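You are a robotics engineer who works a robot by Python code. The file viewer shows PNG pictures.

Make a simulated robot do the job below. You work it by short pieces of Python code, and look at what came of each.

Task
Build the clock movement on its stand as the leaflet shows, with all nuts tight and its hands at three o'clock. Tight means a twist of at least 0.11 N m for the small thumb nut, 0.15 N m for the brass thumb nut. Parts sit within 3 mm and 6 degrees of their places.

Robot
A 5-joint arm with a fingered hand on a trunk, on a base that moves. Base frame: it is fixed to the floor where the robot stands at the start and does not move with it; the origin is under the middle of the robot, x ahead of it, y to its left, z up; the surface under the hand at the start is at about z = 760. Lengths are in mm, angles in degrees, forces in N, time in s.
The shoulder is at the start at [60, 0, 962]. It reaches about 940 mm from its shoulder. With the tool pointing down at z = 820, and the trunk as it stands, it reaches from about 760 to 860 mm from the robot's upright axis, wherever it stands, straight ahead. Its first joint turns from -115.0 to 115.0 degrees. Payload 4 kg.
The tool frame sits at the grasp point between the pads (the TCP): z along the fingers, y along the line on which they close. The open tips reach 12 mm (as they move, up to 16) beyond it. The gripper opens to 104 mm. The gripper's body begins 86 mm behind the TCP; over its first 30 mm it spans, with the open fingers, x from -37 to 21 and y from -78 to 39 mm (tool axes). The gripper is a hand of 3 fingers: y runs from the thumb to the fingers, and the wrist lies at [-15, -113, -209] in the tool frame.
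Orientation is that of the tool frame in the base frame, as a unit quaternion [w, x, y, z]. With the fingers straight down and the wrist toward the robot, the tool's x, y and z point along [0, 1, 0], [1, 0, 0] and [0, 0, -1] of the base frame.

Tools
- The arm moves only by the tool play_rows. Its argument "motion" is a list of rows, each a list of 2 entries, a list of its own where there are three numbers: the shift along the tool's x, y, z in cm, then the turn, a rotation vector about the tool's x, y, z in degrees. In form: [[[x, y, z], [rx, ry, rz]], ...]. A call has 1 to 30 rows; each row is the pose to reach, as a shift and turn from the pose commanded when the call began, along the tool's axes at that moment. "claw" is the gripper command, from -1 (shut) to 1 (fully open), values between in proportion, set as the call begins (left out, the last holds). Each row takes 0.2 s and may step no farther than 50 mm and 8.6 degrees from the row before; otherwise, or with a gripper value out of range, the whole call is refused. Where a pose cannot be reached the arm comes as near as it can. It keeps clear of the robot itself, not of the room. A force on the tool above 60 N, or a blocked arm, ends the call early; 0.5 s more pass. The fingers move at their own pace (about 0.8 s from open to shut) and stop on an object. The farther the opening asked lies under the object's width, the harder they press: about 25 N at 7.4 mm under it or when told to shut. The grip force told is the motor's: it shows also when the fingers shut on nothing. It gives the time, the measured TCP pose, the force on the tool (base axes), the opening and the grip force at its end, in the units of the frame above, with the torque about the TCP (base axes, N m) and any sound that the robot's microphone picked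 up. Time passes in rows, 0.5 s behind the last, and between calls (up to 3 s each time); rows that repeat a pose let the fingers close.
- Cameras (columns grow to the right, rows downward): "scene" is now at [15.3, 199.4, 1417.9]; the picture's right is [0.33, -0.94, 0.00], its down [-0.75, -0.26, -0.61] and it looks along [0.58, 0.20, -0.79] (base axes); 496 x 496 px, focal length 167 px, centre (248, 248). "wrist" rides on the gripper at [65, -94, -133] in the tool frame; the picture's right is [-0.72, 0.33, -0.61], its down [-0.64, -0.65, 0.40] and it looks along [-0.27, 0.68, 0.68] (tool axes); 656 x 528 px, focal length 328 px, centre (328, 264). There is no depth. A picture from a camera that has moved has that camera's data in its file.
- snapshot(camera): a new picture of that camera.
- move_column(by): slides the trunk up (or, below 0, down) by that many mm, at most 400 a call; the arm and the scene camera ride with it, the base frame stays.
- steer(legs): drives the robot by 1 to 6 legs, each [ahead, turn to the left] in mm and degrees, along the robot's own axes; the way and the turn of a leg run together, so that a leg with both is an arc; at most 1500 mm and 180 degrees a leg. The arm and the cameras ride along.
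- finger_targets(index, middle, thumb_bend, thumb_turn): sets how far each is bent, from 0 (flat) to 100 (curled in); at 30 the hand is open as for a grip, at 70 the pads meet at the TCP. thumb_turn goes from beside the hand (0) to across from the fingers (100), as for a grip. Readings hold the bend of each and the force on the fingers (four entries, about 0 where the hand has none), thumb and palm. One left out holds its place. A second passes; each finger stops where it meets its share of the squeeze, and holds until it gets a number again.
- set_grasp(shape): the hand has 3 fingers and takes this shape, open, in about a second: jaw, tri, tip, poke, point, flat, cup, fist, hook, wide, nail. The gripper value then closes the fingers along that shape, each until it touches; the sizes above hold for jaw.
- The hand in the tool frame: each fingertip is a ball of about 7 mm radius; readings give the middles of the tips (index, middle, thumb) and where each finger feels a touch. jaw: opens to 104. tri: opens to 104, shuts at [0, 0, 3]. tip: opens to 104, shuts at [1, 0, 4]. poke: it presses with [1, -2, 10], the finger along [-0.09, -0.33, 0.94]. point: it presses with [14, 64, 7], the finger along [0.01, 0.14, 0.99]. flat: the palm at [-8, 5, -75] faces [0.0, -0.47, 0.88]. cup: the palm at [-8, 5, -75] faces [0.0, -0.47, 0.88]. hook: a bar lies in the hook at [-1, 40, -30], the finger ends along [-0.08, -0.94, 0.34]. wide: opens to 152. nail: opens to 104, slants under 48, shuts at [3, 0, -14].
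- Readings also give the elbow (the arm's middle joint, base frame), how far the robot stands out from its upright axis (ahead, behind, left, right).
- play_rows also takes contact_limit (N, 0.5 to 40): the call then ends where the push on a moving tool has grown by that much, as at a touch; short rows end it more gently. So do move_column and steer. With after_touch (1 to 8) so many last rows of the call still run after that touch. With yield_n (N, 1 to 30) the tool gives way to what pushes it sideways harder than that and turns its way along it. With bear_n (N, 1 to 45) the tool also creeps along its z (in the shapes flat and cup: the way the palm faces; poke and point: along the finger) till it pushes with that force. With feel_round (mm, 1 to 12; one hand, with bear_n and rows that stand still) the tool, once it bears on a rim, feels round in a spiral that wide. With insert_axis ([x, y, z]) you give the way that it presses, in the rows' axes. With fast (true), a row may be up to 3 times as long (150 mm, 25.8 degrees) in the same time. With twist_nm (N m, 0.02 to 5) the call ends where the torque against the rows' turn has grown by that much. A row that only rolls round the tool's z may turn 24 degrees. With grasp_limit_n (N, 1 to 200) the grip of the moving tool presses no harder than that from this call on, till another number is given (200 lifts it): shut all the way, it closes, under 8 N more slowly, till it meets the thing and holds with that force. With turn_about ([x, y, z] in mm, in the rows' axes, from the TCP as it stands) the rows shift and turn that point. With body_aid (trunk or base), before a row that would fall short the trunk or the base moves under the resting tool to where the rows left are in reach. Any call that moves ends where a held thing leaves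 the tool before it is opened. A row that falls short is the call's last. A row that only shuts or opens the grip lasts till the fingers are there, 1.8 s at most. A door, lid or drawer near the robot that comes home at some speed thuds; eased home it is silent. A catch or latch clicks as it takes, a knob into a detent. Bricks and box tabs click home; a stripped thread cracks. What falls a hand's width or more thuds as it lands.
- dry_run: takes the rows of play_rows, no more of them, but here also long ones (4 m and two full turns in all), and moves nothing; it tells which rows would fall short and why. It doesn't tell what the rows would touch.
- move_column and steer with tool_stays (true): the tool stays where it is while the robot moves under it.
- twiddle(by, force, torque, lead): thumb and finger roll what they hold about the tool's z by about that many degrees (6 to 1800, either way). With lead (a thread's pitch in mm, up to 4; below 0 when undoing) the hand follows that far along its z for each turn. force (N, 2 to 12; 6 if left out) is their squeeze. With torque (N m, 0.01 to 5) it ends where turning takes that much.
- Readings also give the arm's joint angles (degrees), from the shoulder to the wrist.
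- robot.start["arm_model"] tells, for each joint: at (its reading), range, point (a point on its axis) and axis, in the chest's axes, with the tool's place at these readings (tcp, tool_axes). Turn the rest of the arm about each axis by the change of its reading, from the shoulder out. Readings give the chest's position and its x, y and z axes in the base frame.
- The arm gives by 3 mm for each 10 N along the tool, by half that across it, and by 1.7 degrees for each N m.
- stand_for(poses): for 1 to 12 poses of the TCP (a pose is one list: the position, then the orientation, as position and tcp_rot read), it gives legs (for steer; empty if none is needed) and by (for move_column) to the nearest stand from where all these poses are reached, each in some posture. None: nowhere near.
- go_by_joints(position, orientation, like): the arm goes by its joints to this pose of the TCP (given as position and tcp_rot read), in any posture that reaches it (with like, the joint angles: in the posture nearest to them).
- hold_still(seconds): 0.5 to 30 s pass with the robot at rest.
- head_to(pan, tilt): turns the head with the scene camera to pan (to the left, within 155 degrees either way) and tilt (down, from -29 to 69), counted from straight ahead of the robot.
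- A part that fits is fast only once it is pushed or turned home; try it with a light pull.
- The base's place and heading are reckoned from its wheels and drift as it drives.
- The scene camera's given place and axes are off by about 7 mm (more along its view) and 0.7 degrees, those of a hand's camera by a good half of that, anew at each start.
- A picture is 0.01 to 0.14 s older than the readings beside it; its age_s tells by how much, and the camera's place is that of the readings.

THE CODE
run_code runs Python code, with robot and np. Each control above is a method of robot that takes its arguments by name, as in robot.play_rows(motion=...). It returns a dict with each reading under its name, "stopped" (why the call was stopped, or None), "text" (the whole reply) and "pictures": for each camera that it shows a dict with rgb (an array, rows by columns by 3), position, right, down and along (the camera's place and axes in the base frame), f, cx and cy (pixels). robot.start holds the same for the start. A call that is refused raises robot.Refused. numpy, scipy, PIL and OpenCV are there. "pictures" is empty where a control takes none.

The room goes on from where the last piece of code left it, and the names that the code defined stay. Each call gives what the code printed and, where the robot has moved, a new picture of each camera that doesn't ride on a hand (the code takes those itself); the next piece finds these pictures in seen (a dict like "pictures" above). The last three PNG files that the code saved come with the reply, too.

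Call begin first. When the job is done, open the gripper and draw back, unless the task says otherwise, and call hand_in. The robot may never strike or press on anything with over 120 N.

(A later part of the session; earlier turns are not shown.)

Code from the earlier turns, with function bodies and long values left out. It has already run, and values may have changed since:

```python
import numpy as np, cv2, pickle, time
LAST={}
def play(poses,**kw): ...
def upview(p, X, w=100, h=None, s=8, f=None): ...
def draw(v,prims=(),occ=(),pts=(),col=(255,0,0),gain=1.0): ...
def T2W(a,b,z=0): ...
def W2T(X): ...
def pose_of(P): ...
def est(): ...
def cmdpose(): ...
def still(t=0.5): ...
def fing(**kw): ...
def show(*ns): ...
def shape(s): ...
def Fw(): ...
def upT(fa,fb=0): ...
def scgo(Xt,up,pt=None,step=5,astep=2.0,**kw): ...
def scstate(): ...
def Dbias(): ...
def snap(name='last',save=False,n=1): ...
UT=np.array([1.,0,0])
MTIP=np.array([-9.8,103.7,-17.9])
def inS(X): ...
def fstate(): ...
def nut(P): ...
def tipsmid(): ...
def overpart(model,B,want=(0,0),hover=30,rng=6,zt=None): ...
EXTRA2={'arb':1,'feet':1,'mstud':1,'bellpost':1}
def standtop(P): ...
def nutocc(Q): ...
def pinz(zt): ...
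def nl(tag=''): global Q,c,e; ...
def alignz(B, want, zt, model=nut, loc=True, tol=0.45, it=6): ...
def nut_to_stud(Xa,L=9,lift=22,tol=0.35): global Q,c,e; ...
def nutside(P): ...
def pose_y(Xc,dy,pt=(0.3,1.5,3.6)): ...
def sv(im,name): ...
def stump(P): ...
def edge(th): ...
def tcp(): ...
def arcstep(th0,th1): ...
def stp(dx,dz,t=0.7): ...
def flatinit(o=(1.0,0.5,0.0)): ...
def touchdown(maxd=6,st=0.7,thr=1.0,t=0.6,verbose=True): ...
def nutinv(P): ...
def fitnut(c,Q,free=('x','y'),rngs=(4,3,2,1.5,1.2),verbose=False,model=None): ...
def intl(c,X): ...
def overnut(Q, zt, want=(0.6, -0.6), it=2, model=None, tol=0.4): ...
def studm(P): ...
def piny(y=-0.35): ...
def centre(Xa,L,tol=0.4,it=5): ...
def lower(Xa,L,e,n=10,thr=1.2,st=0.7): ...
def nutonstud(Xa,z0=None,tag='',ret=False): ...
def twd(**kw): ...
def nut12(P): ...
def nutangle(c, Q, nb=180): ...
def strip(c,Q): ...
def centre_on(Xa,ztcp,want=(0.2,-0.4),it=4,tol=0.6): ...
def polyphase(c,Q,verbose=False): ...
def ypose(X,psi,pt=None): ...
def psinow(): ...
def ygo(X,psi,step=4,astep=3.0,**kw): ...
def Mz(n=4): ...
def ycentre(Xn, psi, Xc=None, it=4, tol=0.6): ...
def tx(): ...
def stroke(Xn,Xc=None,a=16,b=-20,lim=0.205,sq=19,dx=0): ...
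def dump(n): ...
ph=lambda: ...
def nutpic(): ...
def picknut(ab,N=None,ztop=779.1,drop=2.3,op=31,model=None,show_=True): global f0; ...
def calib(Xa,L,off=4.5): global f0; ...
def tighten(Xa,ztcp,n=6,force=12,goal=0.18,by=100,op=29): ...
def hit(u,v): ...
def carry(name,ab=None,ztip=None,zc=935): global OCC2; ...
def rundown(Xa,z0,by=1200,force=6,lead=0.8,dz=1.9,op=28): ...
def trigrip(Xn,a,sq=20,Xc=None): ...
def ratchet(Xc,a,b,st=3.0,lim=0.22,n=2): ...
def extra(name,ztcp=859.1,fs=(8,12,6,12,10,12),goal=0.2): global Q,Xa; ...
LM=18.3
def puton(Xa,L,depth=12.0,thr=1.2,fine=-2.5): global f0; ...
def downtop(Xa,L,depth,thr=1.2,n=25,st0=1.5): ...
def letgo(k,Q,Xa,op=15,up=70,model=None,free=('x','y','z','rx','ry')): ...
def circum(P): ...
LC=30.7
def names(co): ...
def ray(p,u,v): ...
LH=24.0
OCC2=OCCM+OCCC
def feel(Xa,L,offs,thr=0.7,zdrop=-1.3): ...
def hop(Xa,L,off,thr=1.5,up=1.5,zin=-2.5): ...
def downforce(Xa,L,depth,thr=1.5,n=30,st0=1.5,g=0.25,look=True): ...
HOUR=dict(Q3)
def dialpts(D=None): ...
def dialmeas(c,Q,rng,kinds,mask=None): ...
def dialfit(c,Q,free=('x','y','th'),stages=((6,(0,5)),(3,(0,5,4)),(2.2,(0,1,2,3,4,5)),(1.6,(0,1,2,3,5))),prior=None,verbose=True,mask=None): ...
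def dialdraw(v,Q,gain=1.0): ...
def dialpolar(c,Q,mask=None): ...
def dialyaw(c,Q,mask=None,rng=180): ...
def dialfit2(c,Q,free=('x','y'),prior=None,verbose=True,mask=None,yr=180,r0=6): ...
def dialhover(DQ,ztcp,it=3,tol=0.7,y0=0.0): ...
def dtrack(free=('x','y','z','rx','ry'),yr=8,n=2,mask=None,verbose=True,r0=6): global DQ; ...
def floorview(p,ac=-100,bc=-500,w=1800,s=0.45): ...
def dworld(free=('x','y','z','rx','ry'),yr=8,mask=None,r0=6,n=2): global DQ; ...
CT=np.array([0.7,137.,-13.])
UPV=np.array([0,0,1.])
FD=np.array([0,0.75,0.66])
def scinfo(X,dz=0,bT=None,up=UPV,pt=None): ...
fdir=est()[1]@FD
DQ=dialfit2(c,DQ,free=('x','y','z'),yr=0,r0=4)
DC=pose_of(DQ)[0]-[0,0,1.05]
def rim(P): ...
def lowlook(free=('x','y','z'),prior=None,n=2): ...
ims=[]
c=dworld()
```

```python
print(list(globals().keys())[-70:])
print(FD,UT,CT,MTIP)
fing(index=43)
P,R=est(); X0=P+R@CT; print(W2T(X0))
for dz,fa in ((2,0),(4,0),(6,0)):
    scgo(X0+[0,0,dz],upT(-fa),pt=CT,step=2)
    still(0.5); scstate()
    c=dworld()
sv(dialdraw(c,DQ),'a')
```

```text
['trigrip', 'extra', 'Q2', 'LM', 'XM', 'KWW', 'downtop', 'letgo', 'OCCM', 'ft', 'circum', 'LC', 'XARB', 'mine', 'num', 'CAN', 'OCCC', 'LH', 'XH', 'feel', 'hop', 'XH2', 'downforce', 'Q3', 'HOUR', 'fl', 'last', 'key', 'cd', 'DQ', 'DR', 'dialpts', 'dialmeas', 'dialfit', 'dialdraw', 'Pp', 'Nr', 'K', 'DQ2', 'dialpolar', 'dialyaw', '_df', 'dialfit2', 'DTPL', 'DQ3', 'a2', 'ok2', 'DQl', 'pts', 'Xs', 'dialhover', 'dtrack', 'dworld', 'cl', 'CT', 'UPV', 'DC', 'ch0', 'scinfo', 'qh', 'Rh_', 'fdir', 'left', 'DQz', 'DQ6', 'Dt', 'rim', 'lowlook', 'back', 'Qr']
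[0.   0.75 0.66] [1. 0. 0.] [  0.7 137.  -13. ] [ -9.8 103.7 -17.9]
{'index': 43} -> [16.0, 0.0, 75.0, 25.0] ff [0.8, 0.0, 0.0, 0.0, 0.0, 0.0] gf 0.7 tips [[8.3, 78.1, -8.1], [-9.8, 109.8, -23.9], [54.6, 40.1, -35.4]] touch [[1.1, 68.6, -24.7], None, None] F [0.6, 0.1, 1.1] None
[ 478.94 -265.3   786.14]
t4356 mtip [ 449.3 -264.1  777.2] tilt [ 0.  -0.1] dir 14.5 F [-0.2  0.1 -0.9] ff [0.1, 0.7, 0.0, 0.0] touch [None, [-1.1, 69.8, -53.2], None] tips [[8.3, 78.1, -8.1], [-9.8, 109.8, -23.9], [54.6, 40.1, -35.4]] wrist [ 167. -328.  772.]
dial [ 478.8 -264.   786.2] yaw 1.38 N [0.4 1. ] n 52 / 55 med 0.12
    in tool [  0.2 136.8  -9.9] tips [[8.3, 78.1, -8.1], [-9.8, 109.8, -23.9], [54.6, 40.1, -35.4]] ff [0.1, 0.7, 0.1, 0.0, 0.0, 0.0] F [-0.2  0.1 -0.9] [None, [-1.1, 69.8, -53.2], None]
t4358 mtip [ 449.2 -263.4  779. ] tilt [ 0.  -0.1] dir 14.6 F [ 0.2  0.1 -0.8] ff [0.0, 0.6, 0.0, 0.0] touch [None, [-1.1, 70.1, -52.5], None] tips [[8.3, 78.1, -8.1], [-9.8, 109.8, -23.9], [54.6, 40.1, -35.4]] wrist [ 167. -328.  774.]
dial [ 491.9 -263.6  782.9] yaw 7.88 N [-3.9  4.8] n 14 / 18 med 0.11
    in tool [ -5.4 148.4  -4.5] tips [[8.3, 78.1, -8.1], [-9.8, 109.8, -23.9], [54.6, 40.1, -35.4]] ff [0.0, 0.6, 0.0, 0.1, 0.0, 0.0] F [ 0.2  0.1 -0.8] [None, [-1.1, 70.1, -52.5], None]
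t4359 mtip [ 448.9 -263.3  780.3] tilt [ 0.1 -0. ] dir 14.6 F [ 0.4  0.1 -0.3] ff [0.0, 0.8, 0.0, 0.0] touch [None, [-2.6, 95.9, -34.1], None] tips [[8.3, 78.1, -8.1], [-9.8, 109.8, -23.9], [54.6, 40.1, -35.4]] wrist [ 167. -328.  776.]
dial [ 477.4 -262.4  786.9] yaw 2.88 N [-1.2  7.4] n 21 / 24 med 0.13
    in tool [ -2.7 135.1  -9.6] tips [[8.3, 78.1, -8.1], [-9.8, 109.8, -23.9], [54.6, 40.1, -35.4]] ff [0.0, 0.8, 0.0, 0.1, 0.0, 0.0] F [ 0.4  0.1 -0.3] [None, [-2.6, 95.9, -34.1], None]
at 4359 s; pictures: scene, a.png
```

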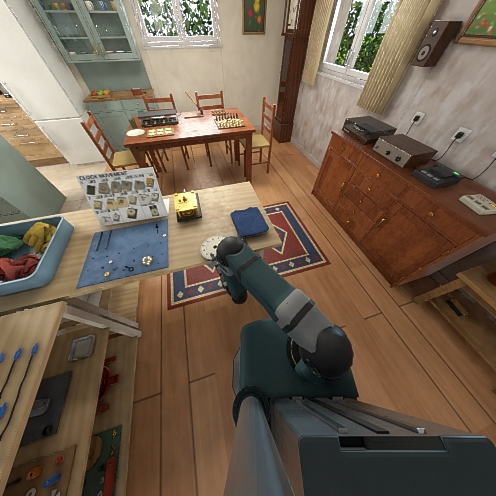

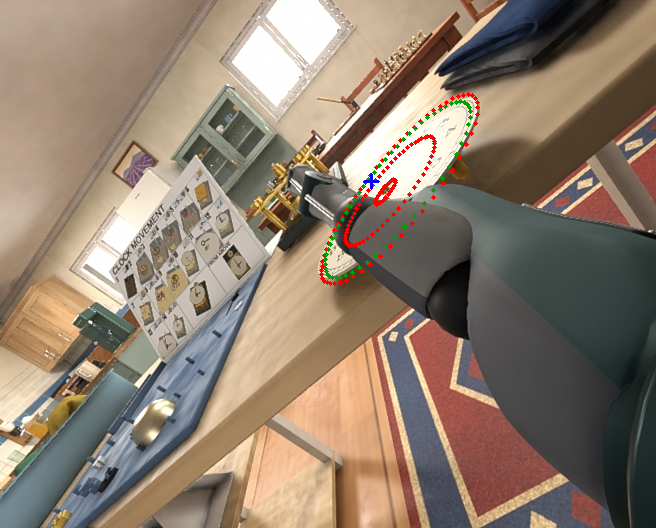

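```python
scgo(X0+[0,0,-0.5],upT(0),pt=CT,step=2)
still(0.5); scstate()
DQ['rx']=0;DQ['ry']=0;DQ['z']=785.8
DQ['x'],DQ['y']=T2W(478.8,-264,0)[:2]
c=dworld()
sv(dialdraw(c,DQ),'a')
show('standtop'); print(EXTRA2); print(OCC2 if not callable(OCC2) else show('OCC2'))
for n in ('XM','XH','XH2','XARB'):
    print(n, inS(globals()[n]) if True else 0)
print(LM,LH,LC)
show('HOUR') if callable(HOUR) else print(HOUR)
```

```text
t4360 mtip [ 449.  -263.7  774.4] tilt [-0.1  0.2] dir 14.5 F [ 0.  -0.1  1. ] ff [1.1, 0.0, 0.0, 0.0] touch [[1.3, 68.3, -25.0], None, None] tips [[8.3, 78.1, -8.1], [-9.8, 109.8, -23.9], [54.6, 40.1, -35.4]] wrist [ 167. -328.  769.]
dial [ 478.8 -264.1  785.2] yaw 1.40 N [-0.   0.2] n 55 / 55 med 0.12
    in tool [  1.5 136.6 -10.2] tips [[8.3, 78.1, -8.1], [-9.8, 109.8, -23.9], [54.6, 40.1, -35.4]] ff [1.1, 0.0, 0.0, 0.0, 0.0, 0.0] F [ 0.  -0.1  1. ] [[1.3, 68.3, -25.0], None, None]
## standtop (P) dz=P.get('dz',0); R=Rz(P['th']); o=np.array([P['x'],P['y'],dz]); W={return (o+(R@np.array([a,b,z],float)))}; Rp=Rz(P['pth']); Wp={return W(*((Rp@np.array([a,b,z],float))+[P['px'],P['py'],0]),**)}; pr=[]; oc=[]; c=[]+((90.2, 70.25), (-90.2, 70.25), (-90.2, -70.25), (90.2, -70.25)); L232:; k=each(range(4)); app ZPL; app ZPL; pr.append(('seg',Wp(*[]+c[k],**),Wp(*[]+c[((k+1)%4)],**),36)); ->L232; L350:; ?; ifnot EXTRA2['feet'] ->L470; L386:; a=each(((-45, 40), (-45, -40), (55, 0)))#0; b=#1; pr.append(('circ',Wp(a,b,ZPL),2.55,8,R)); ->L386; L466:; ?; L470:; ifnot EXTRA2['mstud'] ->L574; pr.append(('cyl',Wp(0,33.05,846),Wp(0,33.05,858),2.35,5)); L574:; L614:; k=each(PILL.items())#0; a=#1#0; b=#1; X=W(a,b,0); ifnot (k in NUTON) ->L834; oc.append((X[0],X[1],(NUTON[k]-9),NUTON[k],11.5)); pr.append(('circ',W(a,b,NUTON[k]),11.1,20,R)); ->L614; L834:; pr.append(('cyl',W(a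,b,846.5),W(a,b,856.5),2.5,7)); ->L614; L910:; ?; ifnot EXTRA2['bellpost'] ->L1094; pr.append(('cyl',W(126.2,0,815),W(126.2,0,833),5.8,6)); pr.append(('cyl',W(126.2,0,838),W(126.2,0,849),2.5,4)); L1094:; ifnot EXTRA2['arb'] ->L1274; pr.append(('cyl',W(0,0,847),W(0,0,873),3.0,10)); pr.append(('cyl',W(0,0,880),W(0,0,891),2.1,5)); L1274:; return (pr,(oc+list(OCC2))) 

{'arb': False, 'feet': 1, 'mstud': 1, 'bellpost': False}
[(np.float64(832.8982145258075), np.float64(244.31065017601424), np.float64(846.2642265628203), np.float64(849.2642265628203), np.float64(23.697421074920975)), (np.float64(832.9505248943337), np.float64(244.28818677058746), np.float64(844.208242945424), np.float64(863.808242945424), np.float64(6.9422345932845)), (np.float64(832.9379365636798), np.float64(244.29359252059632), np.float64(856.808242945424), np.float64(863.308242945424), np.float64(5.4422345932845)), (np.float64(847.338174768669), np.float64(213.68952137214933), 844, 875, 6.8)]
XM [  0.2   33.45 861.7 ]
XH [  0.1    0.25 874.6 ]
XH2 [  0.    0.  874.6]
XARB [  0.1    0.25 892.9 ]
18.3 24.0 30.7
{'x': np.float64(847.338174768669), 'y': np.float64(213.68952137214933), 'z': np.float64(874.7479972096502), 'r': np.float64(9.30794614954663), 'rb': np.float64(6.5203830471969635), 'L': 25.3, 'h1': 5, 'hw': np.float64(20.852898102388703), 'ri': np.float64(20.898750130109985), 'th': np.float64(-70.80786695624423), 'rx': 0, 'ry': 0}
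at 4360 s; pictures: scene, a.png
```

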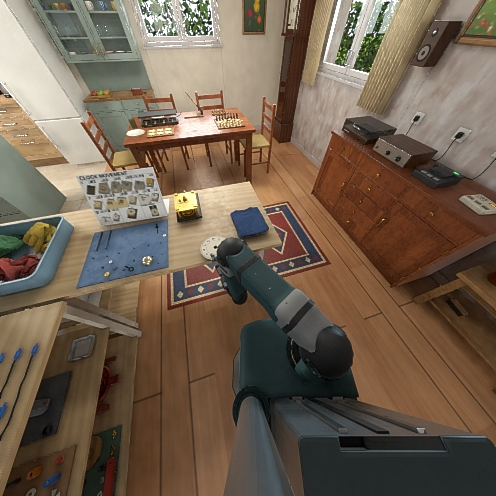

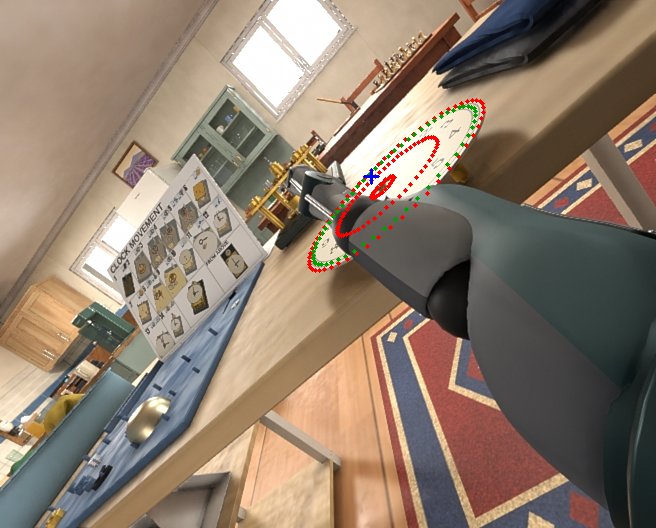

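```python
shape('cup'); print(LAST['fingertips'],LAST['bend'])
X1=X0+[0,0,-1.2]+T2W(2.0,21,0)
r=scgo(X1,upT(0),pt=CT,step=3,contact_limit=3); print(r['stopped'])
still(0.5); scstate()
c=dworld()
sv(dialdraw(c,DQ),'a')
def sp_(Xt,tip=None):
    tip=np.array(LAST['fingertips'][1]) if tip is None else tip
    d=np.array(Xt)[1:]-tip[1:]
    return np.round([0.807*d[0]+0.59*d[1],-0.59*d[0]+0.807*d[1]],1)
print('COM s,p',sp_(intl(c,pose_of(DQ)[0])))
```

```text
[[20.3, 98.6, -29.6], [-9.8, 109.8, -23.9], [54.6, 40.1, -35.4]] [0.0, 0.0, 75.0, 25.0]
None
t4364 mtip [ 451.  -244.1  772.2] tilt [0.1 0. ] dir 16.1 F [-0.3  0.2 -0.3] ff [0.0, 0.1, 0.0, 0.0] touch None tips [[18.8, 99.1, -27.2], [-9.8, 109.8, -23.9], [54.6, 40.1, -35.4]] wrist [ 171. -316.  767.]
dial [ 480.2 -264.5  784.7] yaw 1.15 N [0.2 0.3] n 58 / 61 med 0.14
    in tool [  3.3 144.7 -29.8] tips [[18.8, 99.1, -27.2], [-9.8, 109.8, -23.9], [54.6, 40.1, -35.4]] ff [0.0, 0.1, 0.0, 0.0, 0.0, 0.0] F [-0.3  0.2 -0.3] None
COM s,p [ 24.7 -25.4]
at 4364 s; pictures: scene, a.png
```

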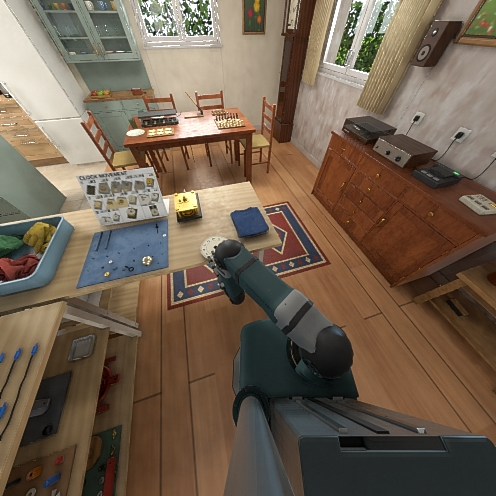

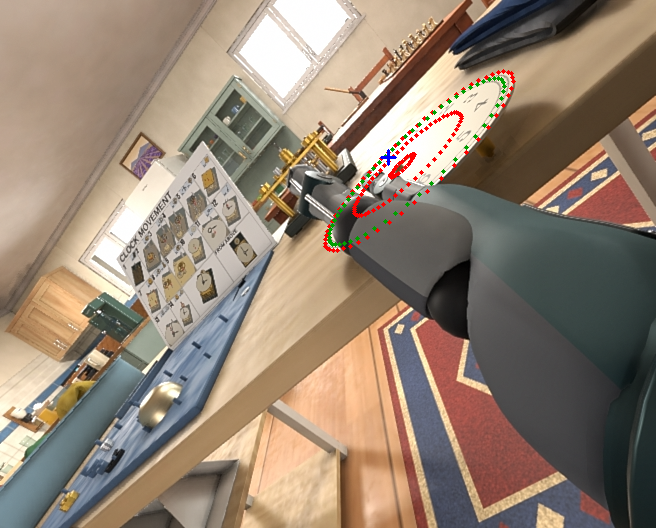

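```python
X1=X1+[0,0,2.0]
scgo(X1,upT(0),pt=CT,step=3)
for b in (25,35,39):
    fing(index=b)
c=dworld()
for dz,fa in ((2,0),(4,0),(6,1),(8,2)):
    scgo(X1+[0,0,dz],upT(-fa),pt=CT,step=2)
    still(0.5); scstate()
    c=dworld(r0=9)
sv(dialdraw(c,DQ),'a')
```

```text
{'index': 25} -> [2.0, 0.0, 75.0, 25.0] ff [0.0, 0.0, 0.0, 0.0, 0.1, 0.0] gf 0.0 tips [[9.9, 94.8, -22.7], [-9.8, 109.8, -23.9], [54.6, 40.1, -35.4]] touch None F [0.4, 0.1, -0.7] None
{'index': 35} -> [6.0, 0.0, 75.0, 25.0] ff [0.0, 0.0, 0.0, 0.0, 0.1, 0.0] gf 0.5 tips [[8.8, 91.3, -18.6], [-9.8, 109.8, -23.9], [54.6, 40.1, -35.4]] touch None F [0.0, 0.2, 0.1] None
{'index': 39} -> [13.0, 0.0, 75.0, 25.0] ff [0.1, 0.1, 0.1, 0.1, 0.2, 0.1] gf 0.0 tips [[9.5, 83.1, -13.1], [-9.8, 109.8, -23.9], [54.6, 40.1, -35.4]] touch None F [-0.4, 0.1, 0.7] None
dial [ 478.8 -264.   785. ] yaw 1.33 N [0.1 0.3] n 63 / 65 med 0.12
    in tool [  1.2 143.5 -28.9] tips [[9.5, 83.1, -13.1], [-9.8, 109.8, -23.9], [54.6, 40.1, -35.4]] ff [0.1, 0.1, 0.1, 0.1, 0.2, 0.1] F [-0.   0.1  0. ] None
t4370 mtip [ 450.6 -244.4  776.7] tilt [ 0.1 -0. ] dir 16.1 F [-0.   0.2 -0.4] ff [0.1, 0.7, 0.1, 0.0] touch [None, [-2.2, 67.6, -53.3], None] tips [[7.5, 76.9, -8.3], [-9.8, 109.8, -23.9], [54.6, 40.1, -35.4]] wrist [ 170. -317.  772.]
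dial [ 478.9 -264.2  785. ] yaw 0.95 N [ 0.6 -0.7] n 68 / 68 med 0.12
    in tool [ -0.5 144.  -29.3] tips [[7.5, 76.9, -8.3], [-9.8, 109.8, -23.9], [54.6, 40.1, -35.4]] ff [0.1, 0.7, 0.1, 0.1, 0.1, 0.0] F [-0.   0.2 -0.4] [None, [-2.2, 67.6, -53.3], None]
t4371 mtip [ 450.4 -244.3  778.7] tilt [ 0.1 -0. ] dir 16.1 F [-0.1  0.2 -0.4] ff [0.2, 0.8, 0.0, 0.1] touch [None, [-1.9, 69.1, -52.4], None] tips [[8.3, 71.4, -5.8], [-9.8, 109.8, -23.9], [54.6, 40.1, -35.4]] wrist [ 170. -317.  774.]
dial [ 498.2 -268.8  780.8] yaw 1.45 N [-0.3 -0.5] n 27 / 29 med 0.15
    in tool [ -7.  163.9 -25.2] tips [[8.3, 71.4, -5.8], [-9.8, 109.8, -23.9], [54.6, 40.1, -35.4]] ff [0.2, 0.8, 0.0, 0.1, 0.0, 0.1] F [-0.1  0.2 -0.4] [None, [-1.9, 69.1, -52.4], None]
t4373 mtip [ 451.6 -243.2  779. ] tilt [-0.9  0.1] dir 16.1 F [ 0.1  0.1 -0.6] ff [0.5, 1.2, 0.0, 0.0] touch [[-0.1, 63.0, -21.4], [-3.9, 96.9, -34.3], None] tips [[6.9, 64.8, -1.9], [-11.5, 109.7, -23.6], [54.6, 40.1, -35.4]] wrist [ 171. -316.  771.]
dial [ 479.2 -262.9  786.4] yaw 0.39 N [ 1.7 -0.5] n 61 / 62 med 0.16
    in tool [ -3.4 144.1 -29.8] tips [[6.9, 64.8, -1.9], [-11.5, 109.7, -23.6], [54.6, 40.1, -35.4]] ff [0.5, 1.2, 0.1, 0.1, 0.0, 0.0] F [ 0.1  0.1 -0.6] [[-0.1, 63.0, -21.4], [-3.9, 96.9, -34.3], None]
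t4374 mtip [ 451.2 -243.7  779.4] tilt [-1.9 -0.3] dir 16.1 F [-0.1 -0.2 -1. ] ff [0.4, 1.3, 0.0, 0.1] touch [[0.6, 61.6, -17.1], [-3.5, 96.6, -33.9], None] tips [[7.5, 61.9, 0.7], [-11.5, 109.7, -23.6], [54.6, 40.1, -35.4]] wrist [ 171. -316.  766.]
dial [ 499.7 -268.9  781.8] yaw 0.39 N [-0.1 -1.4] n 21 / 21 med 0.16
    in tool [-10.1 165.4 -25.2] tips [[7.5, 61.9, 0.7], [-11.5, 109.7, -23.6], [54.6, 40.1, -35.4]] ff [0.4, 1.3, 0.0, 0.1, 0.0, 0.1] F [-0.1 -0.2 -1. ] [[0.6, 61.6, -17.1], [-3.5, 96.6, -33.9], None]
at 4374 s; pictures: scene, a.png
```

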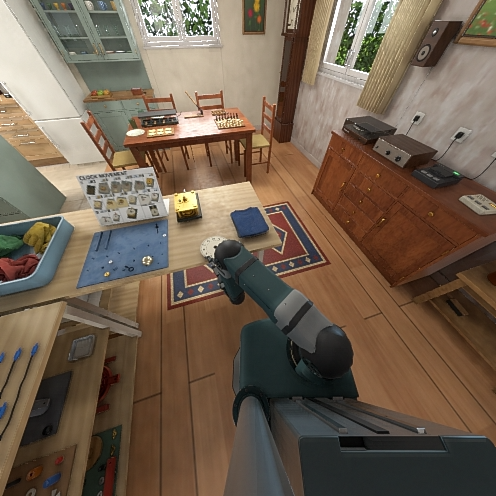

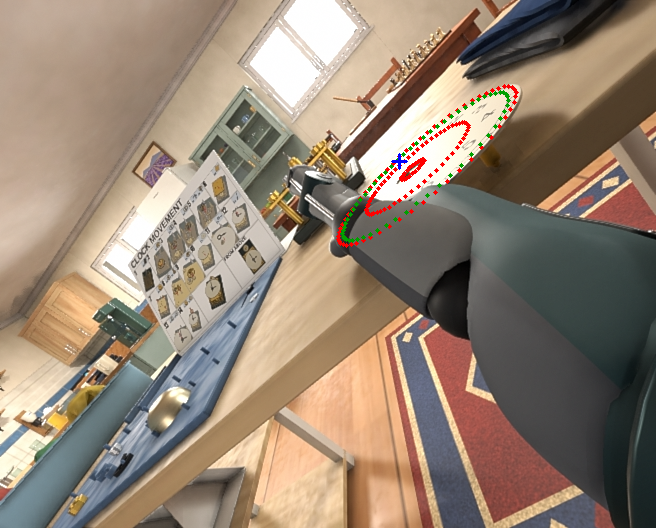

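```python
scgo(X1+[0,0,0.0],upT(0),pt=CT,step=2)
fing(index=12)
for i in range(3):
    still(1.0); print(LAST['bend'],LAST['fingertips'][:2],LAST['finger forces'],LAST.get('touch'))
def dreset(a,b,z,yaw=None):
    DQ['rx']=0;DQ['ry']=0;DQ['z']=z
    DQ['x'],DQ['y']=T2W(a,b,0)[:2]
dreset(479,-263.5,785.3)
c=dworld(r0=4)
sv(dialdraw(c,DQ),'a')
```

```text
{'index': 12} -> [25.0, 0.0, 75.0, 25.0] ff [0.0, 0.4, 0.0, 0.1, 0.0, 0.0] gf 0.9 tips [[8.0, 64.4, -0.7], [-10.3, 109.4, -24.2], [54.6, 40.1, -35.4]] touch [None, [-1.0, 68.4, -53.5], None] F [-0.8, -0.6, -0.1] None
[26.0, 0.0, 75.0, 25.0] [[7.2, 62.9, 0.9], [-10.3, 109.4, -24.2]] [0.0, 0.3, 0.1, 0.0, 0.1, 0.1] [None, [-0.6, 68.1, -53.2], None]
[28.0, 0.0, 75.0, 25.0] [[6.5, 60.1, 1.7], [-10.3, 109.4, -24.2]] [0.0, 0.3, 0.0, 0.1, 0.1, 0.0] [None, [-1.3, 68.4, -53.5], None]
[32.0, 0.0, 75.0, 25.0] [[6.9, 55.0, 4.2], [-10.3, 109.4, -24.2]] [0.0, 0.4, 0.1, 0.1, 0.0, 0.0] [None, [-0.2, 68.1, -53.1], None]
dial [ 478.8 -263.5  785. ] yaw 0.92 N [0.1 0.2] n 69 / 69 med 0.13
    in tool [  0.9 143.  -29.4] tips [[6.9, 55.0, 4.2], [-10.3, 109.4, -24.2], [54.6, 40.1, -35.4]] ff [0.0, 0.4, 0.1, 0.1, 0.0, 0.0] F [-0.1 -0.2 -0.4] [None, [-0.2, 68.1, -53.1], None]
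at 4380 s; pictures: scene, a.png
```

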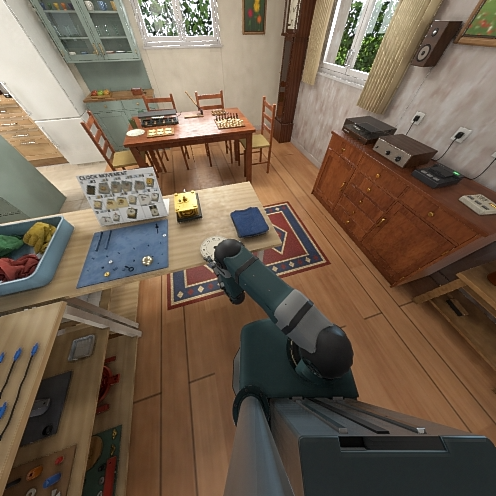

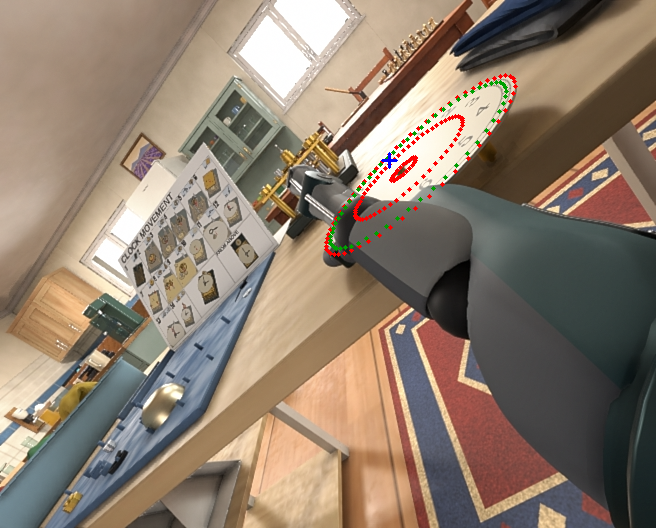

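```python
for i in range(2):
    still(0.5); print(LAST['bend'],LAST['fingertips'][:2],LAST['finger forces'],LAST.get('touch'))
print(LAST['text'])
show('shape'); show('cw'); show('claw')
```

```text
[33.0, 0.0, 75.0, 25.0] [[6.8, 53.7, 3.6], [-10.3, 109.4, -24.2]] [0.0, 0.3, 0.1, 0.0, 0.0, 0.1] [None, [-0.2, 68.1, -53.1], None]
[33.0, 0.0, 75.0, 25.0] [[7.6, 53.0, 5.4], [-10.3, 109.4, -24.2]] [0.1, 0.4, 0.0, 0.0, 0.0, 0.0] [None, [-1.5, 67.6, -53.0], None]
clock: 4380.5
position: [461.9, 130.0, 785.3]
tcp_rot: [0.501, -0.499, -0.501, -0.498]
ft_force: [-1.1, 0.0, -0.4]
mean force: [0.38, 0.26, -0.29]
moment: [0.0, 0.03, -0.02]
grip_width: 47.6
grip_force: 0.3
shape: fingers
bend: [33.0, 0.0, 75.0, 25.0]
finger forces: [0.1, 0.4, 0.0, 0.0, 0.0, 0.0]
fingertips: [[7.6, 53.0, 5.4], [-10.3, 109.4, -24.2], [54.6, 40.1, -35.4]]
touch: [-, [-1.5, 67.6, -53.0], -]
joint angles: [-43.7, 79.6, 0.0, 107.3, 0.0, -96.9, 90.1]
elbow: [353.2, -76.6, 1126.3]
trunk travel left (down, up): [-612.0, 378.0]
robot x, y, heading: [92.2, -363.3, 9.8]
stands out: [562.0, 286.0, 426.0, 326.0]
chest position: [90.0, -359.3, 1101.9]
chest axes: [[0.986, 0.1667, -0.0001], [-0.1667, 0.986, -0.0002], [0.0, 0.0002, 1.0]]
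head pan, tilt: [0.0, 55.0]
## shape (s) r=upd(robot.set_grasp(shape=s)); return r 

## cw (w, shape=None) if shape ->L70; shape; L70:; return (((2*w)/{'wide',152}.get(LAST['shape'],104))-1) 

## claw (c, n=5, **kw) return play(*(([cmdpose()]*n)),**{'claw',c}+kw)
at 4381 s; pictures: scene
```

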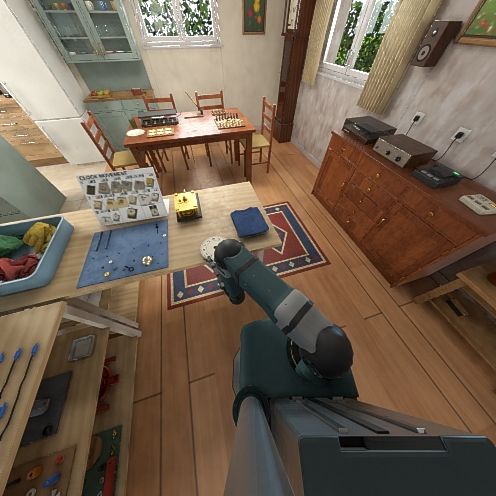

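```python
P,R=est(); MT=np.array([-9.8,109.8,-23.9]); Xm=P+R@MT
scgo(Xm+[0,0,-0.5],upT(0,-2.5),pt=MT,step=2)
r=shape('cup'); print(LAST['fingertips'],LAST['bend'])
still(1.0); print(LAST['fingertips'],LAST['bend'])
r=play(cmdpose(),grasp_limit_n=200)
print(LAST['fingertips'],LAST['bend'])
c=dworld(r0=4)
fing(index=10)
for i in range(4):
    still(1.0); print(LAST['bend'],LAST['fingertips'][:2],LAST['finger forces'],LAST.get('touch'))
```

```text
[[19.0, 98.6, -28.8], [-8.9, 110.2, -24.2], [54.6, 40.1, -35.4]] [0.0, 0.0, 75.0, 25.0]
[[19.0, 98.6, -28.8], [-8.9, 110.2, -24.2], [54.6, 40.1, -35.4]] [0.0, 0.0, 75.0, 25.0]
Traceback (most recent call last):
  File "code411", line 5, in <module>
    r=play(cmdpose(),grasp_limit_n=200)
ValueError: too many values to unpack (expected 2)
at 4383 s; pictures: scene
```

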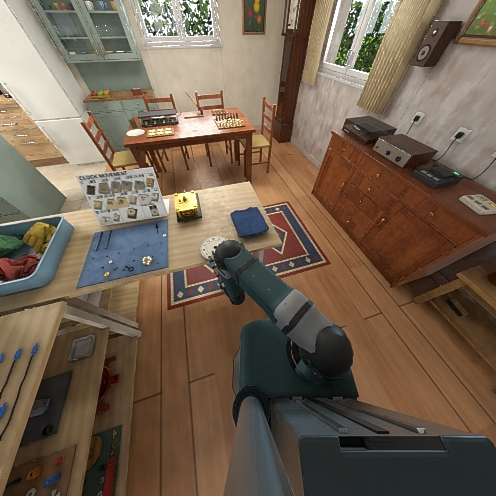

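```python
r=play([cmdpose()],grasp_limit_n=200)
print(LAST['fingertips'],LAST['bend'])
c=dworld(r0=4)
fing(index=10)
for i in range(4):
    still(1.0); print(LAST['bend'],LAST['fingertips'][:2],LAST['finger forces'],LAST.get('touch'))
```

```text
[[19.0, 98.6, -28.8], [-8.9, 110.2, -24.2], [54.6, 40.1, -35.4]] [0.0, 0.0, 75.0, 25.0]
dial [ 477.4 -262.9  785.7] yaw 1.13 N [0.1 0.2] n 56 / 58 med 0.15
    in tool [  4.3 142.6 -27.7] tips [[19.0, 98.6, -28.8], [-8.9, 110.2, -24.2], [54.6, 40.1, -35.4]] ff [0.0, 0.0, 0.0, 0.0, 0.0, 0.0] F [ 0.5  0.  -0.2] None
{'index': 10} -> [11.0, 0.0, 75.0, 25.0] ff [0.9, 0.0, 0.1, 0.0, 0.1, 0.0] gf 0.4 tips [[9.1, 82.1, -11.2], [-8.9, 110.2, -24.2], [54.6, 40.1, -35.4]] touch [[1.7, 66.8, -30.3], None, None] F [0.1, 0.2, 1.3] None
[9.0, 0.0, 75.0, 25.0] [[9.1, 87.3, -14.7], [-8.9, 110.2, -24.2]] [1.4, 0.1, 0.0, 0.0, 0.0, 0.1] [[2.1, 61.0, -49.0], None, None]
[5.0, 0.0, 75.0, 25.0] [[10.4, 91.5, -17.6], [-8.9, 110.2, -24.2]] [0.5, 0.0, 0.0, 0.0, 0.0, 0.1] [[2.5, 61.8, -51.2], None, None]
[7.0, 0.0, 75.0, 25.0] [[11.5, 87.3, -14.1], [-8.9, 110.2, -24.2]] [0.4, 0.0, 0.1, 0.1, 0.0, 0.0] [[2.9, 59.5, -46.3], None, None]
[5.0, 0.0, 75.0, 25.0] [[8.9, 90.9, -18.8], [-8.9, 110.2, -24.2]] [1.7, 0.1, 0.0, 0.0, 0.0, 0.1] [[1.1, 64.0, -52.5], None, None]
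at 4389 s; pictures: scene
```

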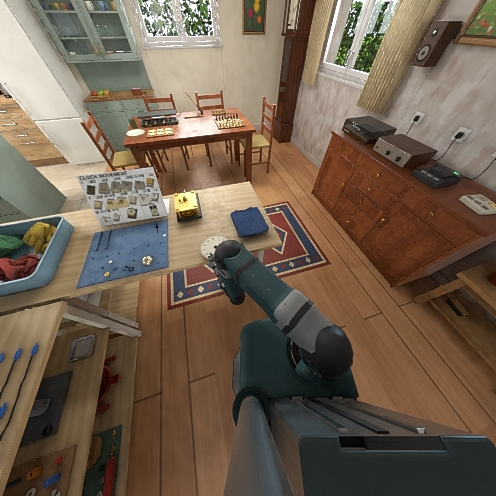

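```python
c=dworld(r0=4)
for dz,fa,fb in ((0,0,-1),(2,0,0),(4,0.5,0),(6,1.5,0),(8,2.5,0)):
    scgo(Xm+[0,0,dz],upT(-fa,fb),pt=MT,step=2)
    still(0.5); scstate()
    c=dworld(r0=4)
sv(dialdraw(c,DQ),'a')
```

```text
dial [ 479.5 -264.6  785.2] yaw 2.19 N [0.1 0.2] n 61 / 62 med 0.12
    in tool [  2.9 145.5 -28.4] tips [[8.9, 90.9, -18.8], [-8.9, 110.2, -24.2], [54.6, 40.1, -35.4]] ff [1.7, 0.1, 0.0, 0.0, 0.0, 0.1] F [-0.   0.1  0.8] [[1.1, 64.0, -52.5], None, None]
t4390 mtip [ 450.1 -245.3  775.4] tilt [-0.2 -1. ] dir 16.1 F [-0.2  0.2  0.2] ff [0.0, 0.0, 0.0, 0.1] touch None tips [[11.2, 84.5, -12.0], [-8.9, 110.2, -24.2], [54.6, 40.1, -35.4]] wrist [ 169. -317.  767.]
dial [ 479.5 -264.7  785.2] yaw 2.90 N [0.1 0.3] n 56 / 58 med 0.13
    in tool [  2.3 145.7 -28.4] tips [[11.2, 84.5, -12.0], [-8.9, 110.2, -24.2], [54.6, 40.1, -35.4]] ff [0.0, 0.0, 0.0, 0.1, 0.0, 0.1] F [-0.2  0.2  0.2] None
t4391 mtip [ 451.3 -245.2  776.6] tilt [ 0.1 -0.3] dir 16.0 F [-0.  -0.1 -0.3] ff [0.0, 0.5, 0.0, 0.0] touch [None, [-1.3, 68.1, -54.3], None] tips [[11.2, 84.5, -12.0], [-9.4, 110.0, -24.0], [54.6, 40.1, -35.4]] wrist [ 170. -317.  771.]
dial [ 480.6 -265.4  785.3] yaw 2.99 N [ 0.2 -0.2] n 58 / 60 med 0.15
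    in tool [  0.6 145.5 -29.4] tips [[11.2, 84.5, -12.0], [-9.4, 110.0, -24.0], [54.6, 40.1, -35.4]] ff [0.0, 0.5, 0.0, 0.1, 0.0, 0.0] F [-0.  -0.1 -0.3] [None, [-1.3, 68.1, -54.3], None]
t4393 mtip [ 451.6 -245.1  778.7] tilt [-0.4 -0.2] dir 16.0 F [ 0.5 -0.1 -0.5] ff [0.0, 0.5, 0.0, 0.1] touch [None, [-0.7, 69.0, -52.6], None] tips [[11.2, 84.5, -12.0], [-9.4, 110.0, -24.0], [54.6, 40.1, -35.4]] wrist [ 171. -317.  771.]
dial [ 480.5 -265.7  786.3] yaw 2.67 N [ 0.8 -1.5] n 60 / 61 med 0.12
    in tool [ -1.1 145.6 -29.8] tips [[11.2, 84.5, -12.0], [-9.4, 110.0, -24.0], [54.6, 40.1, -35.4]] ff [0.0, 0.5, 0.0, 0.1, 0.0, 0.1] F [ 0.5 -0.1 -0.5] [None, [-0.7, 69.0, -52.6], None]
t4394 mtip [ 451.6 -245.1  781.1] tilt [-1.3  0. ] dir 16.0 F [ 0.1 -0.2 -0.1] ff [0.0, 0.5, 0.0, 0.0] touch [None, [-2.7, 95.3, -33.8], None] tips [[11.2, 84.5, -12.0], [-9.4, 110.0, -24.0], [54.6, 40.1, -35.4]] wrist [ 171. -317.  769.]
dial [ 479.8 -265.6  786.7] yaw 2.44 N [ 1.5 -2.9] n 57 / 58 med 0.11
    in tool [ -3.4 144.9 -30.3] tips [[11.2, 84.5, -12.0], [-9.4, 110.0, -24.0], [54.6, 40.1, -35.4]] ff [0.0, 0.5, 0.0, 0.1, 0.0, 0.0] F [ 0.1 -0.2 -0.1] [None, [-2.7, 95.3, -33.8], None]
t4395 mtip [ 450.6 -245.6  782.9] tilt [-2.6 -0.1] dir 16.0 F [-0.2  0.3 -0.4] ff [0.3, 0.8, 0.0, 0.0] touch [None, [-4.5, 109.3, -23.9], None] tips [[11.2, 84.5, -12.0], [-9.4, 110.0, -24.0], [54.6, 40.1, -35.4]] wrist [ 170. -317.  765.]
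dial [ 480.7 -267.   786.6] yaw 2.49 N [ 2.2 -4.5] n 49 / 49 med 0.12
    in tool [ -6.4 146.9 -30.2] tips [[11.2, 84.5, -12.0], [-9.4, 110.0, -24.0], [54.6, 40.1, -35.4]] ff [0.3, 0.8, 0.0, 0.0, 0.0, 0.0] F [-0.2  0.3 -0.4] [None, [-4.5, 109.3, -23.9], None]
at 4395 s; pictures: scene, a.png
```

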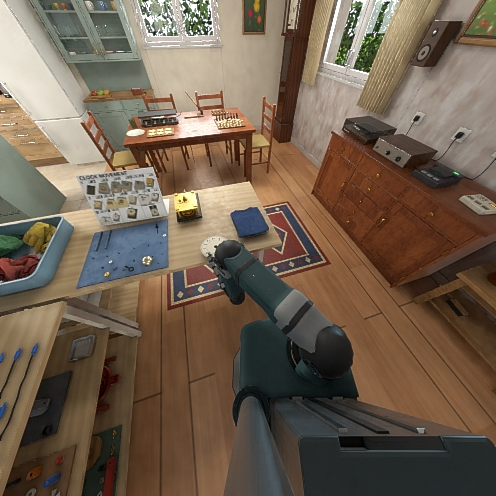

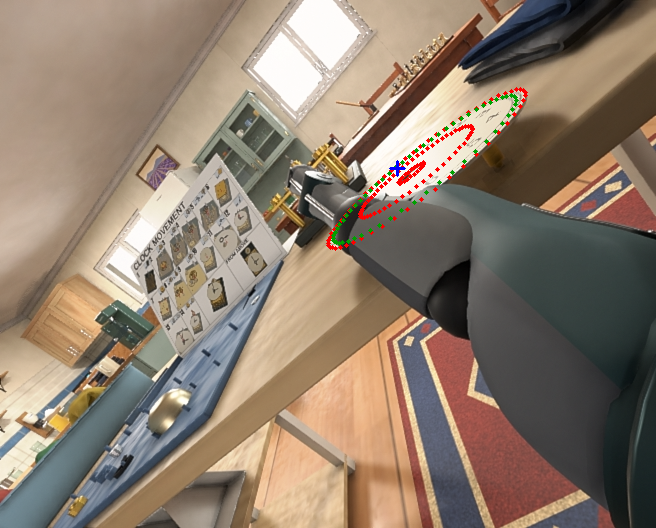

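```python
for dz,fa,fb in ((8,4,2),(8.5,5.5,4),(9,7,6)):
    scgo(Xm+[0,0,dz],upT(-fa,fb),pt=MT,step=2)
    still(0.5); scstate()
    c=dworld(r0=4)
sv(dialdraw(c,DQ),'a')
```

```text
t4396 mtip [ 450.9 -245.1  782.6] tilt [-3.6  2. ] dir 16.0 F [-0.   0.1 -0.9] ff [0.1, 0.9, 0.0, 0.0] touch [None, [-3.2, 96.5, -35.9], None] tips [[11.2, 84.5, -12.0], [-9.4, 110.0, -24.0], [54.6, 40.1, -35.4]] wrist [ 171. -317.  762.]
dial [ 480.  -266.6  786.2] yaw 2.41 N [ 1.7 -3.4] n 53 / 54 med 0.15
    in tool [ -6.9 146.2 -30.3] tips [[11.2, 84.5, -12.0], [-9.4, 110.0, -24.0], [54.6, 40.1, -35.4]] ff [0.1, 0.9, 0.1, 0.1, 0.0, 0.0] F [-0.   0.1 -0.9] [None, [-3.2, 96.5, -35.9], None]
t4397 mtip [ 451.7 -244.7  781.4] tilt [-5.4  3.9] dir 16.0 F [ 0.1  0.1 -1.1] ff [0.2, 0.9, 0.0, 0.0] touch [None, [-5.0, 111.2, -24.7], None] tips [[12.1, 81.0, -9.5], [-10.9, 110.4, -23.9], [54.6, 40.1, -35.4]] wrist [ 172. -316.  756.]
dial [ 481.5 -266.7  786.3] yaw 1.91 N [ 1.4 -3.2] n 41 / 44 med 0.16
    in tool [ -9.5 147.5 -30. ] tips [[12.1, 81.0, -9.5], [-10.9, 110.4, -23.9], [54.6, 40.1, -35.4]] ff [0.2, 0.9, 0.0, 0.0, 0.0, 0.0] F [ 0.1  0.1 -1.1] [None, [-5.0, 111.2, -24.7], None]
t4398 mtip [ 451.5 -245.3  782.7] tilt [-6.9  5.9] dir 16.0 F [-0.1 -0.3 -0.8] ff [0.7, 1.6, 0.1, 0.0] touch [[4.7, 64.1, -33.8], [-6.1, 112.9, -23.5], None] tips [[12.8, 81.5, -10.3], [-10.9, 110.4, -23.9], [54.6, 40.1, -35.4]] wrist [ 172. -317.  752.]
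dial [ 481.1 -266.6  786.7] yaw 1.91 N [ 1.4 -3.2] n 38 / 41 med 0.18
    in tool [-12.1 147.2 -29.9] tips [[12.8, 81.5, -10.3], [-10.9, 110.4, -23.9], [54.6, 40.1, -35.4]] ff [0.7, 1.6, 0.0, 0.1, 0.1, 0.0] F [-0.1 -0.3 -0.8] [[4.7, 64.1, -33.8], [-6.1, 112.9, -23.5], None]
at 4398 s; pictures: scene, a.png
```

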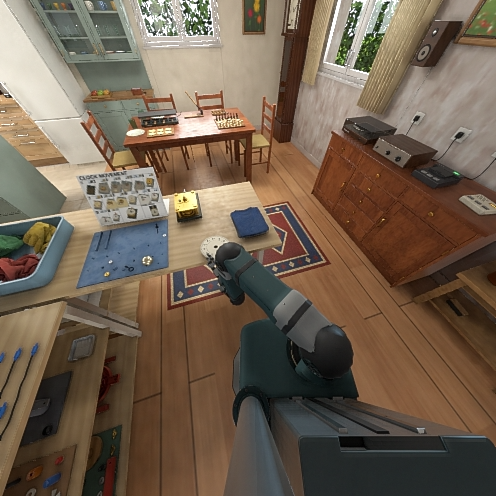

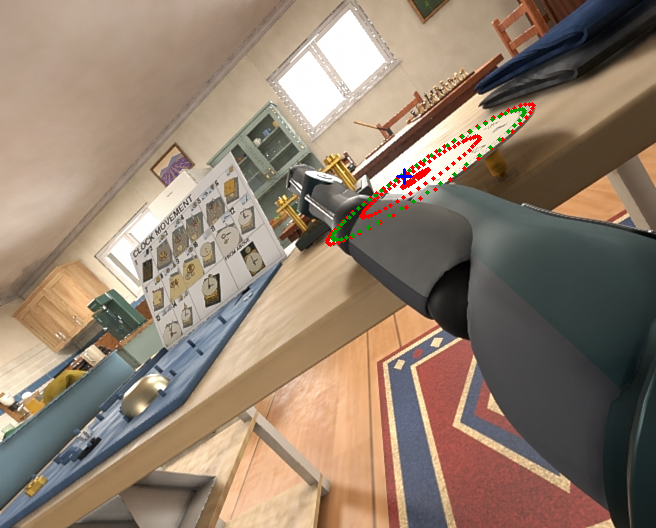

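```python
fing(index=15)
for i in range(3):
    still(0.7); print(LAST['bend'],LAST['fingertips'][:2],LAST['finger forces'],LAST.get('touch'),Fw().round(1))
c=dworld(r0=5)
sv(dialdraw(c,DQ),'a')
```

```text
{'index': 15} -> [10.0, 0.0, 75.0, 25.0] ff [0.0, 0.7, 0.0, 0.1, 0.0, 0.0] gf 0.7 tips [[18.5, 85.6, -13.4], [-10.9, 110.4, -23.9], [54.6, 40.1, -35.4]] touch [None, [-4.6, 111.6, -23.8], None] F [-1.0, 0.0, -0.5] None
[13.0, 0.0, 75.0, 25.0] [[4.3, 80.3, -9.0], [-13.0, 109.9, -24.2]] [3.2, 3.2, 0.0, 0.0, 0.0, 0.1] [[-1.5, 67.3, -25.9], [-5.1, 96.1, -33.5], None] [ 0.4  0.  -1.1]
[14.0, 0.0, 75.0, 25.0] [[9.9, 80.7, -7.7], [-11.3, 109.8, -24.4]] [1.3, 2.6, 0.1, 0.1, 0.0, 0.0] [[2.7, 65.3, -27.0], [-7.2, 109.3, -23.8], None] [ 0.1  0.3 -0.8]
[19.0, 0.0, 75.0, 25.0] [[16.4, 74.5, -5.2], [-10.8, 109.5, -23.4]] [0.2, 0.9, 0.0, 0.0, 0.1, 0.0] [None, [-4.7, 111.1, -23.9], None] [-0.  -0.3 -1. ]
dial [ 481.4 -263.   787.1] yaw 4.91 N [ 1.8 -3.5] n 40 / 43 med 0.14
    in tool [-11.3 146.2 -27.4] tips [[16.4, 74.5, -5.2], [-10.8, 109.5, -23.4], [54.6, 40.1, -35.4]] ff [0.2, 0.9, 0.0, 0.0, 0.1, 0.0] F [-0.  -0.3 -1. ] [None, [-4.7, 111.1, -23.9], None]
at 4402 s; pictures: scene, a.png
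```

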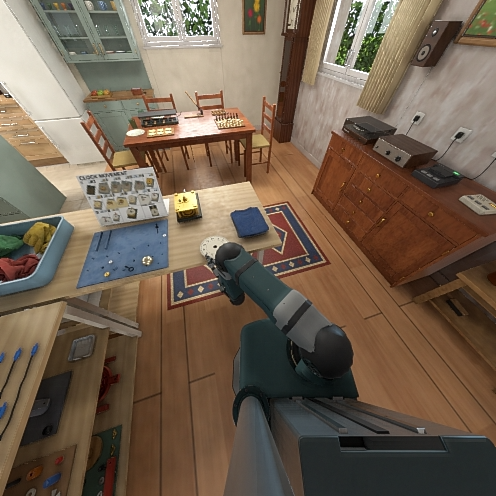

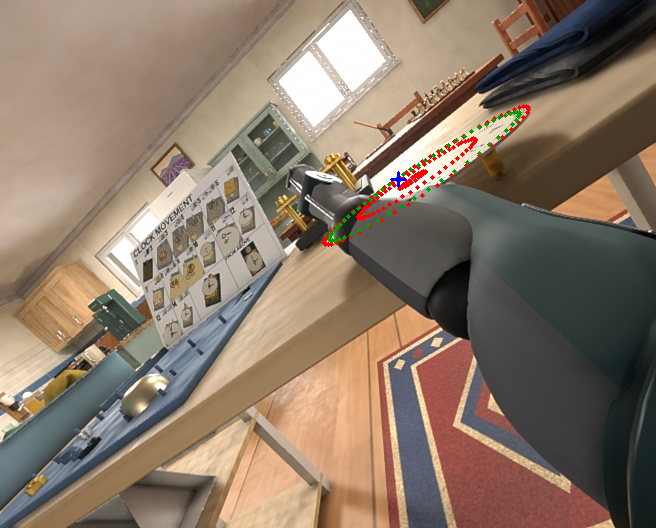

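```python
for i in range(8):
    still(0.5); print(LAST['bend'],LAST['fingertips'][:2],LAST['finger forces'][:2],LAST.get('touch'),Fw().round(1),LAST['grip_force'])
c=dworld(r0=5)
sv(dialdraw(c,DQ),'a')
```

```text
[14.0, 0.0, 75.0, 25.0] [[3.1, 79.8, -8.6], [-13.2, 110.1, -24.2]] [3.1, 2.7] [[-2.9, 66.7, -25.8], [-5.2, 96.0, -33.8], None] [ 0.1 -0.2 -0.9] 2.7
[10.0, 0.0, 75.0, 25.0] [[15.9, 84.4, -11.6], [-10.8, 109.9, -24.7]] [0.3, 1.2] [[6.4, 67.4, -34.7], [-5.2, 112.9, -24.3], None] [ 0.3 -0.2 -0.9] 0.6
[18.0, 0.0, 75.0, 25.0] [[6.1, 74.0, -5.1], [-11.4, 109.2, -23.2]] [1.1, 2.5] [[-0.8, 61.7, -23.3], [-7.2, 109.4, -21.5], None] [ 0.   0.4 -0.7] 1.8
[12.0, 0.0, 75.0, 25.0] [[6.2, 82.3, -10.3], [-13.1, 110.4, -24.2]] [1.5, 2.8] [[-0.8, 65.7, -29.7], [-7.2, 109.3, -22.9], None] [ 0.2  0.2 -1.3] 1.9
[10.0, 0.0, 75.0, 25.0] [[7.5, 86.2, -13.9], [-12.6, 108.7, -23.0]] [1.2, 2.2] [[1.3, 70.0, -35.8], [-6.7, 109.7, -23.6], None] [ 0.4 -0.1 -0.7] 1.2
[12.0, 0.0, 75.0, 25.0] [[7.7, 84.7, -15.1], [-12.4, 110.2, -24.0]] [0.5, 1.1] [[1.9, 69.4, -42.2], [-6.7, 110.3, -23.9], None] [-0.1 -0.  -0.9] 0.6
[7.0, 0.0, 75.0, 25.0] [[10.2, 89.6, -20.0], [-11.5, 107.6, -22.4]] [0.4, 1.0] [[2.7, 67.9, -53.5], [-5.0, 109.3, -21.5], None] [-0.   0.1 -0.5] 0.7
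[4.0, 0.0, 75.0, 25.0] [[12.2, 93.4, -23.1], [-11.1, 109.2, -21.8]] [0.2, 0.7] [None, [-4.5, 109.2, -23.4], None] [ 0.3  0.1 -0.4] 0.2
dial [ 462.1 -263.3  790.2] yaw -0.09 N [ 2.8 -3.7] n 9 / 11 med 0.15
    in tool [ -6.  129.5 -36.1] tips [[12.2, 93.4, -23.1], [-11.1, 109.2, -21.8], [54.6, 40.1, -35.4]] ff [0.2, 0.7, 0.0, 0.0, 0.0, 0.1] F [ 0.3  0.1 -0.4] [None, [-4.5, 109.2, -23.4], None]
at 4408 s; pictures: scene, a.png
```

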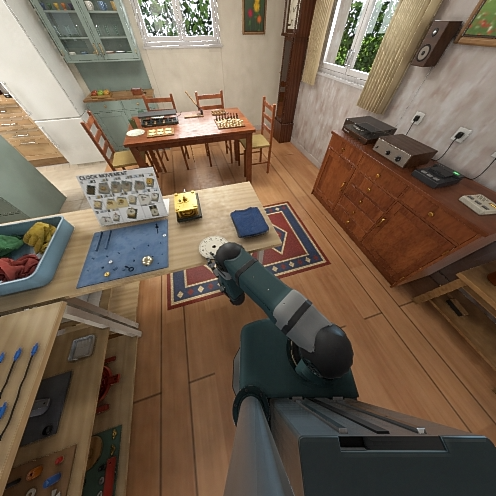

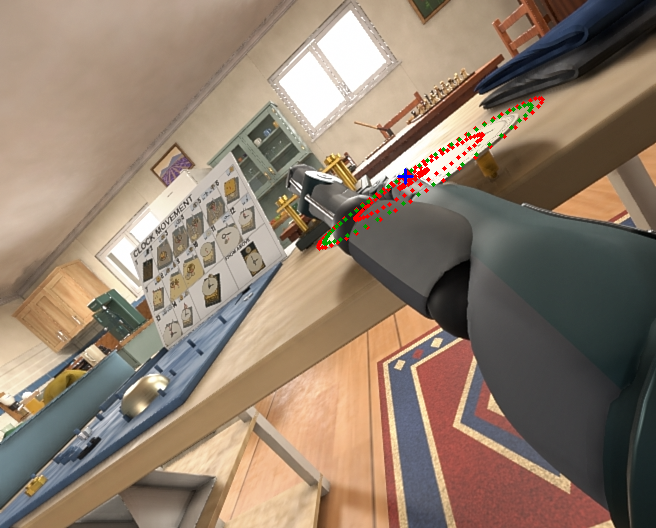

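```python
shape('cup')
scgo(Xm+[0,0,5],upT(-3,3),pt=MT,step=2)
scgo(Xm+[0,0,-1.5],upT(0,0),pt=MT,step=2)
still(0.5); scstate()
c=snap(n=2)
best=None
for a in (474,480,486):
  for b in (-270,-264,-258,-252):
    dreset(a,b,785.2)
    try:
        Q=dialfit2(c,dict(DQ),free=('x','y'),yr=0,verbose=False,r0=6)
    except Exception as e: continue
    n=dialmeas(c,Q,1.2,(0,5),None)[0].shape[0]
    if best is None or n>best[0]: best=(n,Q)
DQ=best[1]; print(best[0])
c=dworld(r0=3,yr=30)
sv(dialdraw(c,DQ),'a')
```

```text
t4412 mtip [ 448.5 -239.9  773.4] tilt [0.2 0.1] dir 16.1 F [-0.  -0.1 -0.2] ff [0.0, 0.0, 0.0, 0.1] touch None tips [[19.3, 99.5, -28.0], [-8.9, 106.5, -20.2], [54.6, 40.1, -35.4]] wrist [ 169. -317.  768.]
15
dial [ 481.8 -255.1  785.3] yaw 10.74 N [-0.2 -0.1] n 55 / 57 med 0.17
    in tool [  3.9 143.5 -19.6] tips [[19.3, 99.5, -28.0], [-8.9, 106.5, -20.2], [54.6, 40.1, -35.4]] ff [0.0, 0.0, 0.0, 0.0, 0.0, 0.1] F [-0.  -0.1 -0.2] None
at 4412 s; pictures: scene, a.png
```

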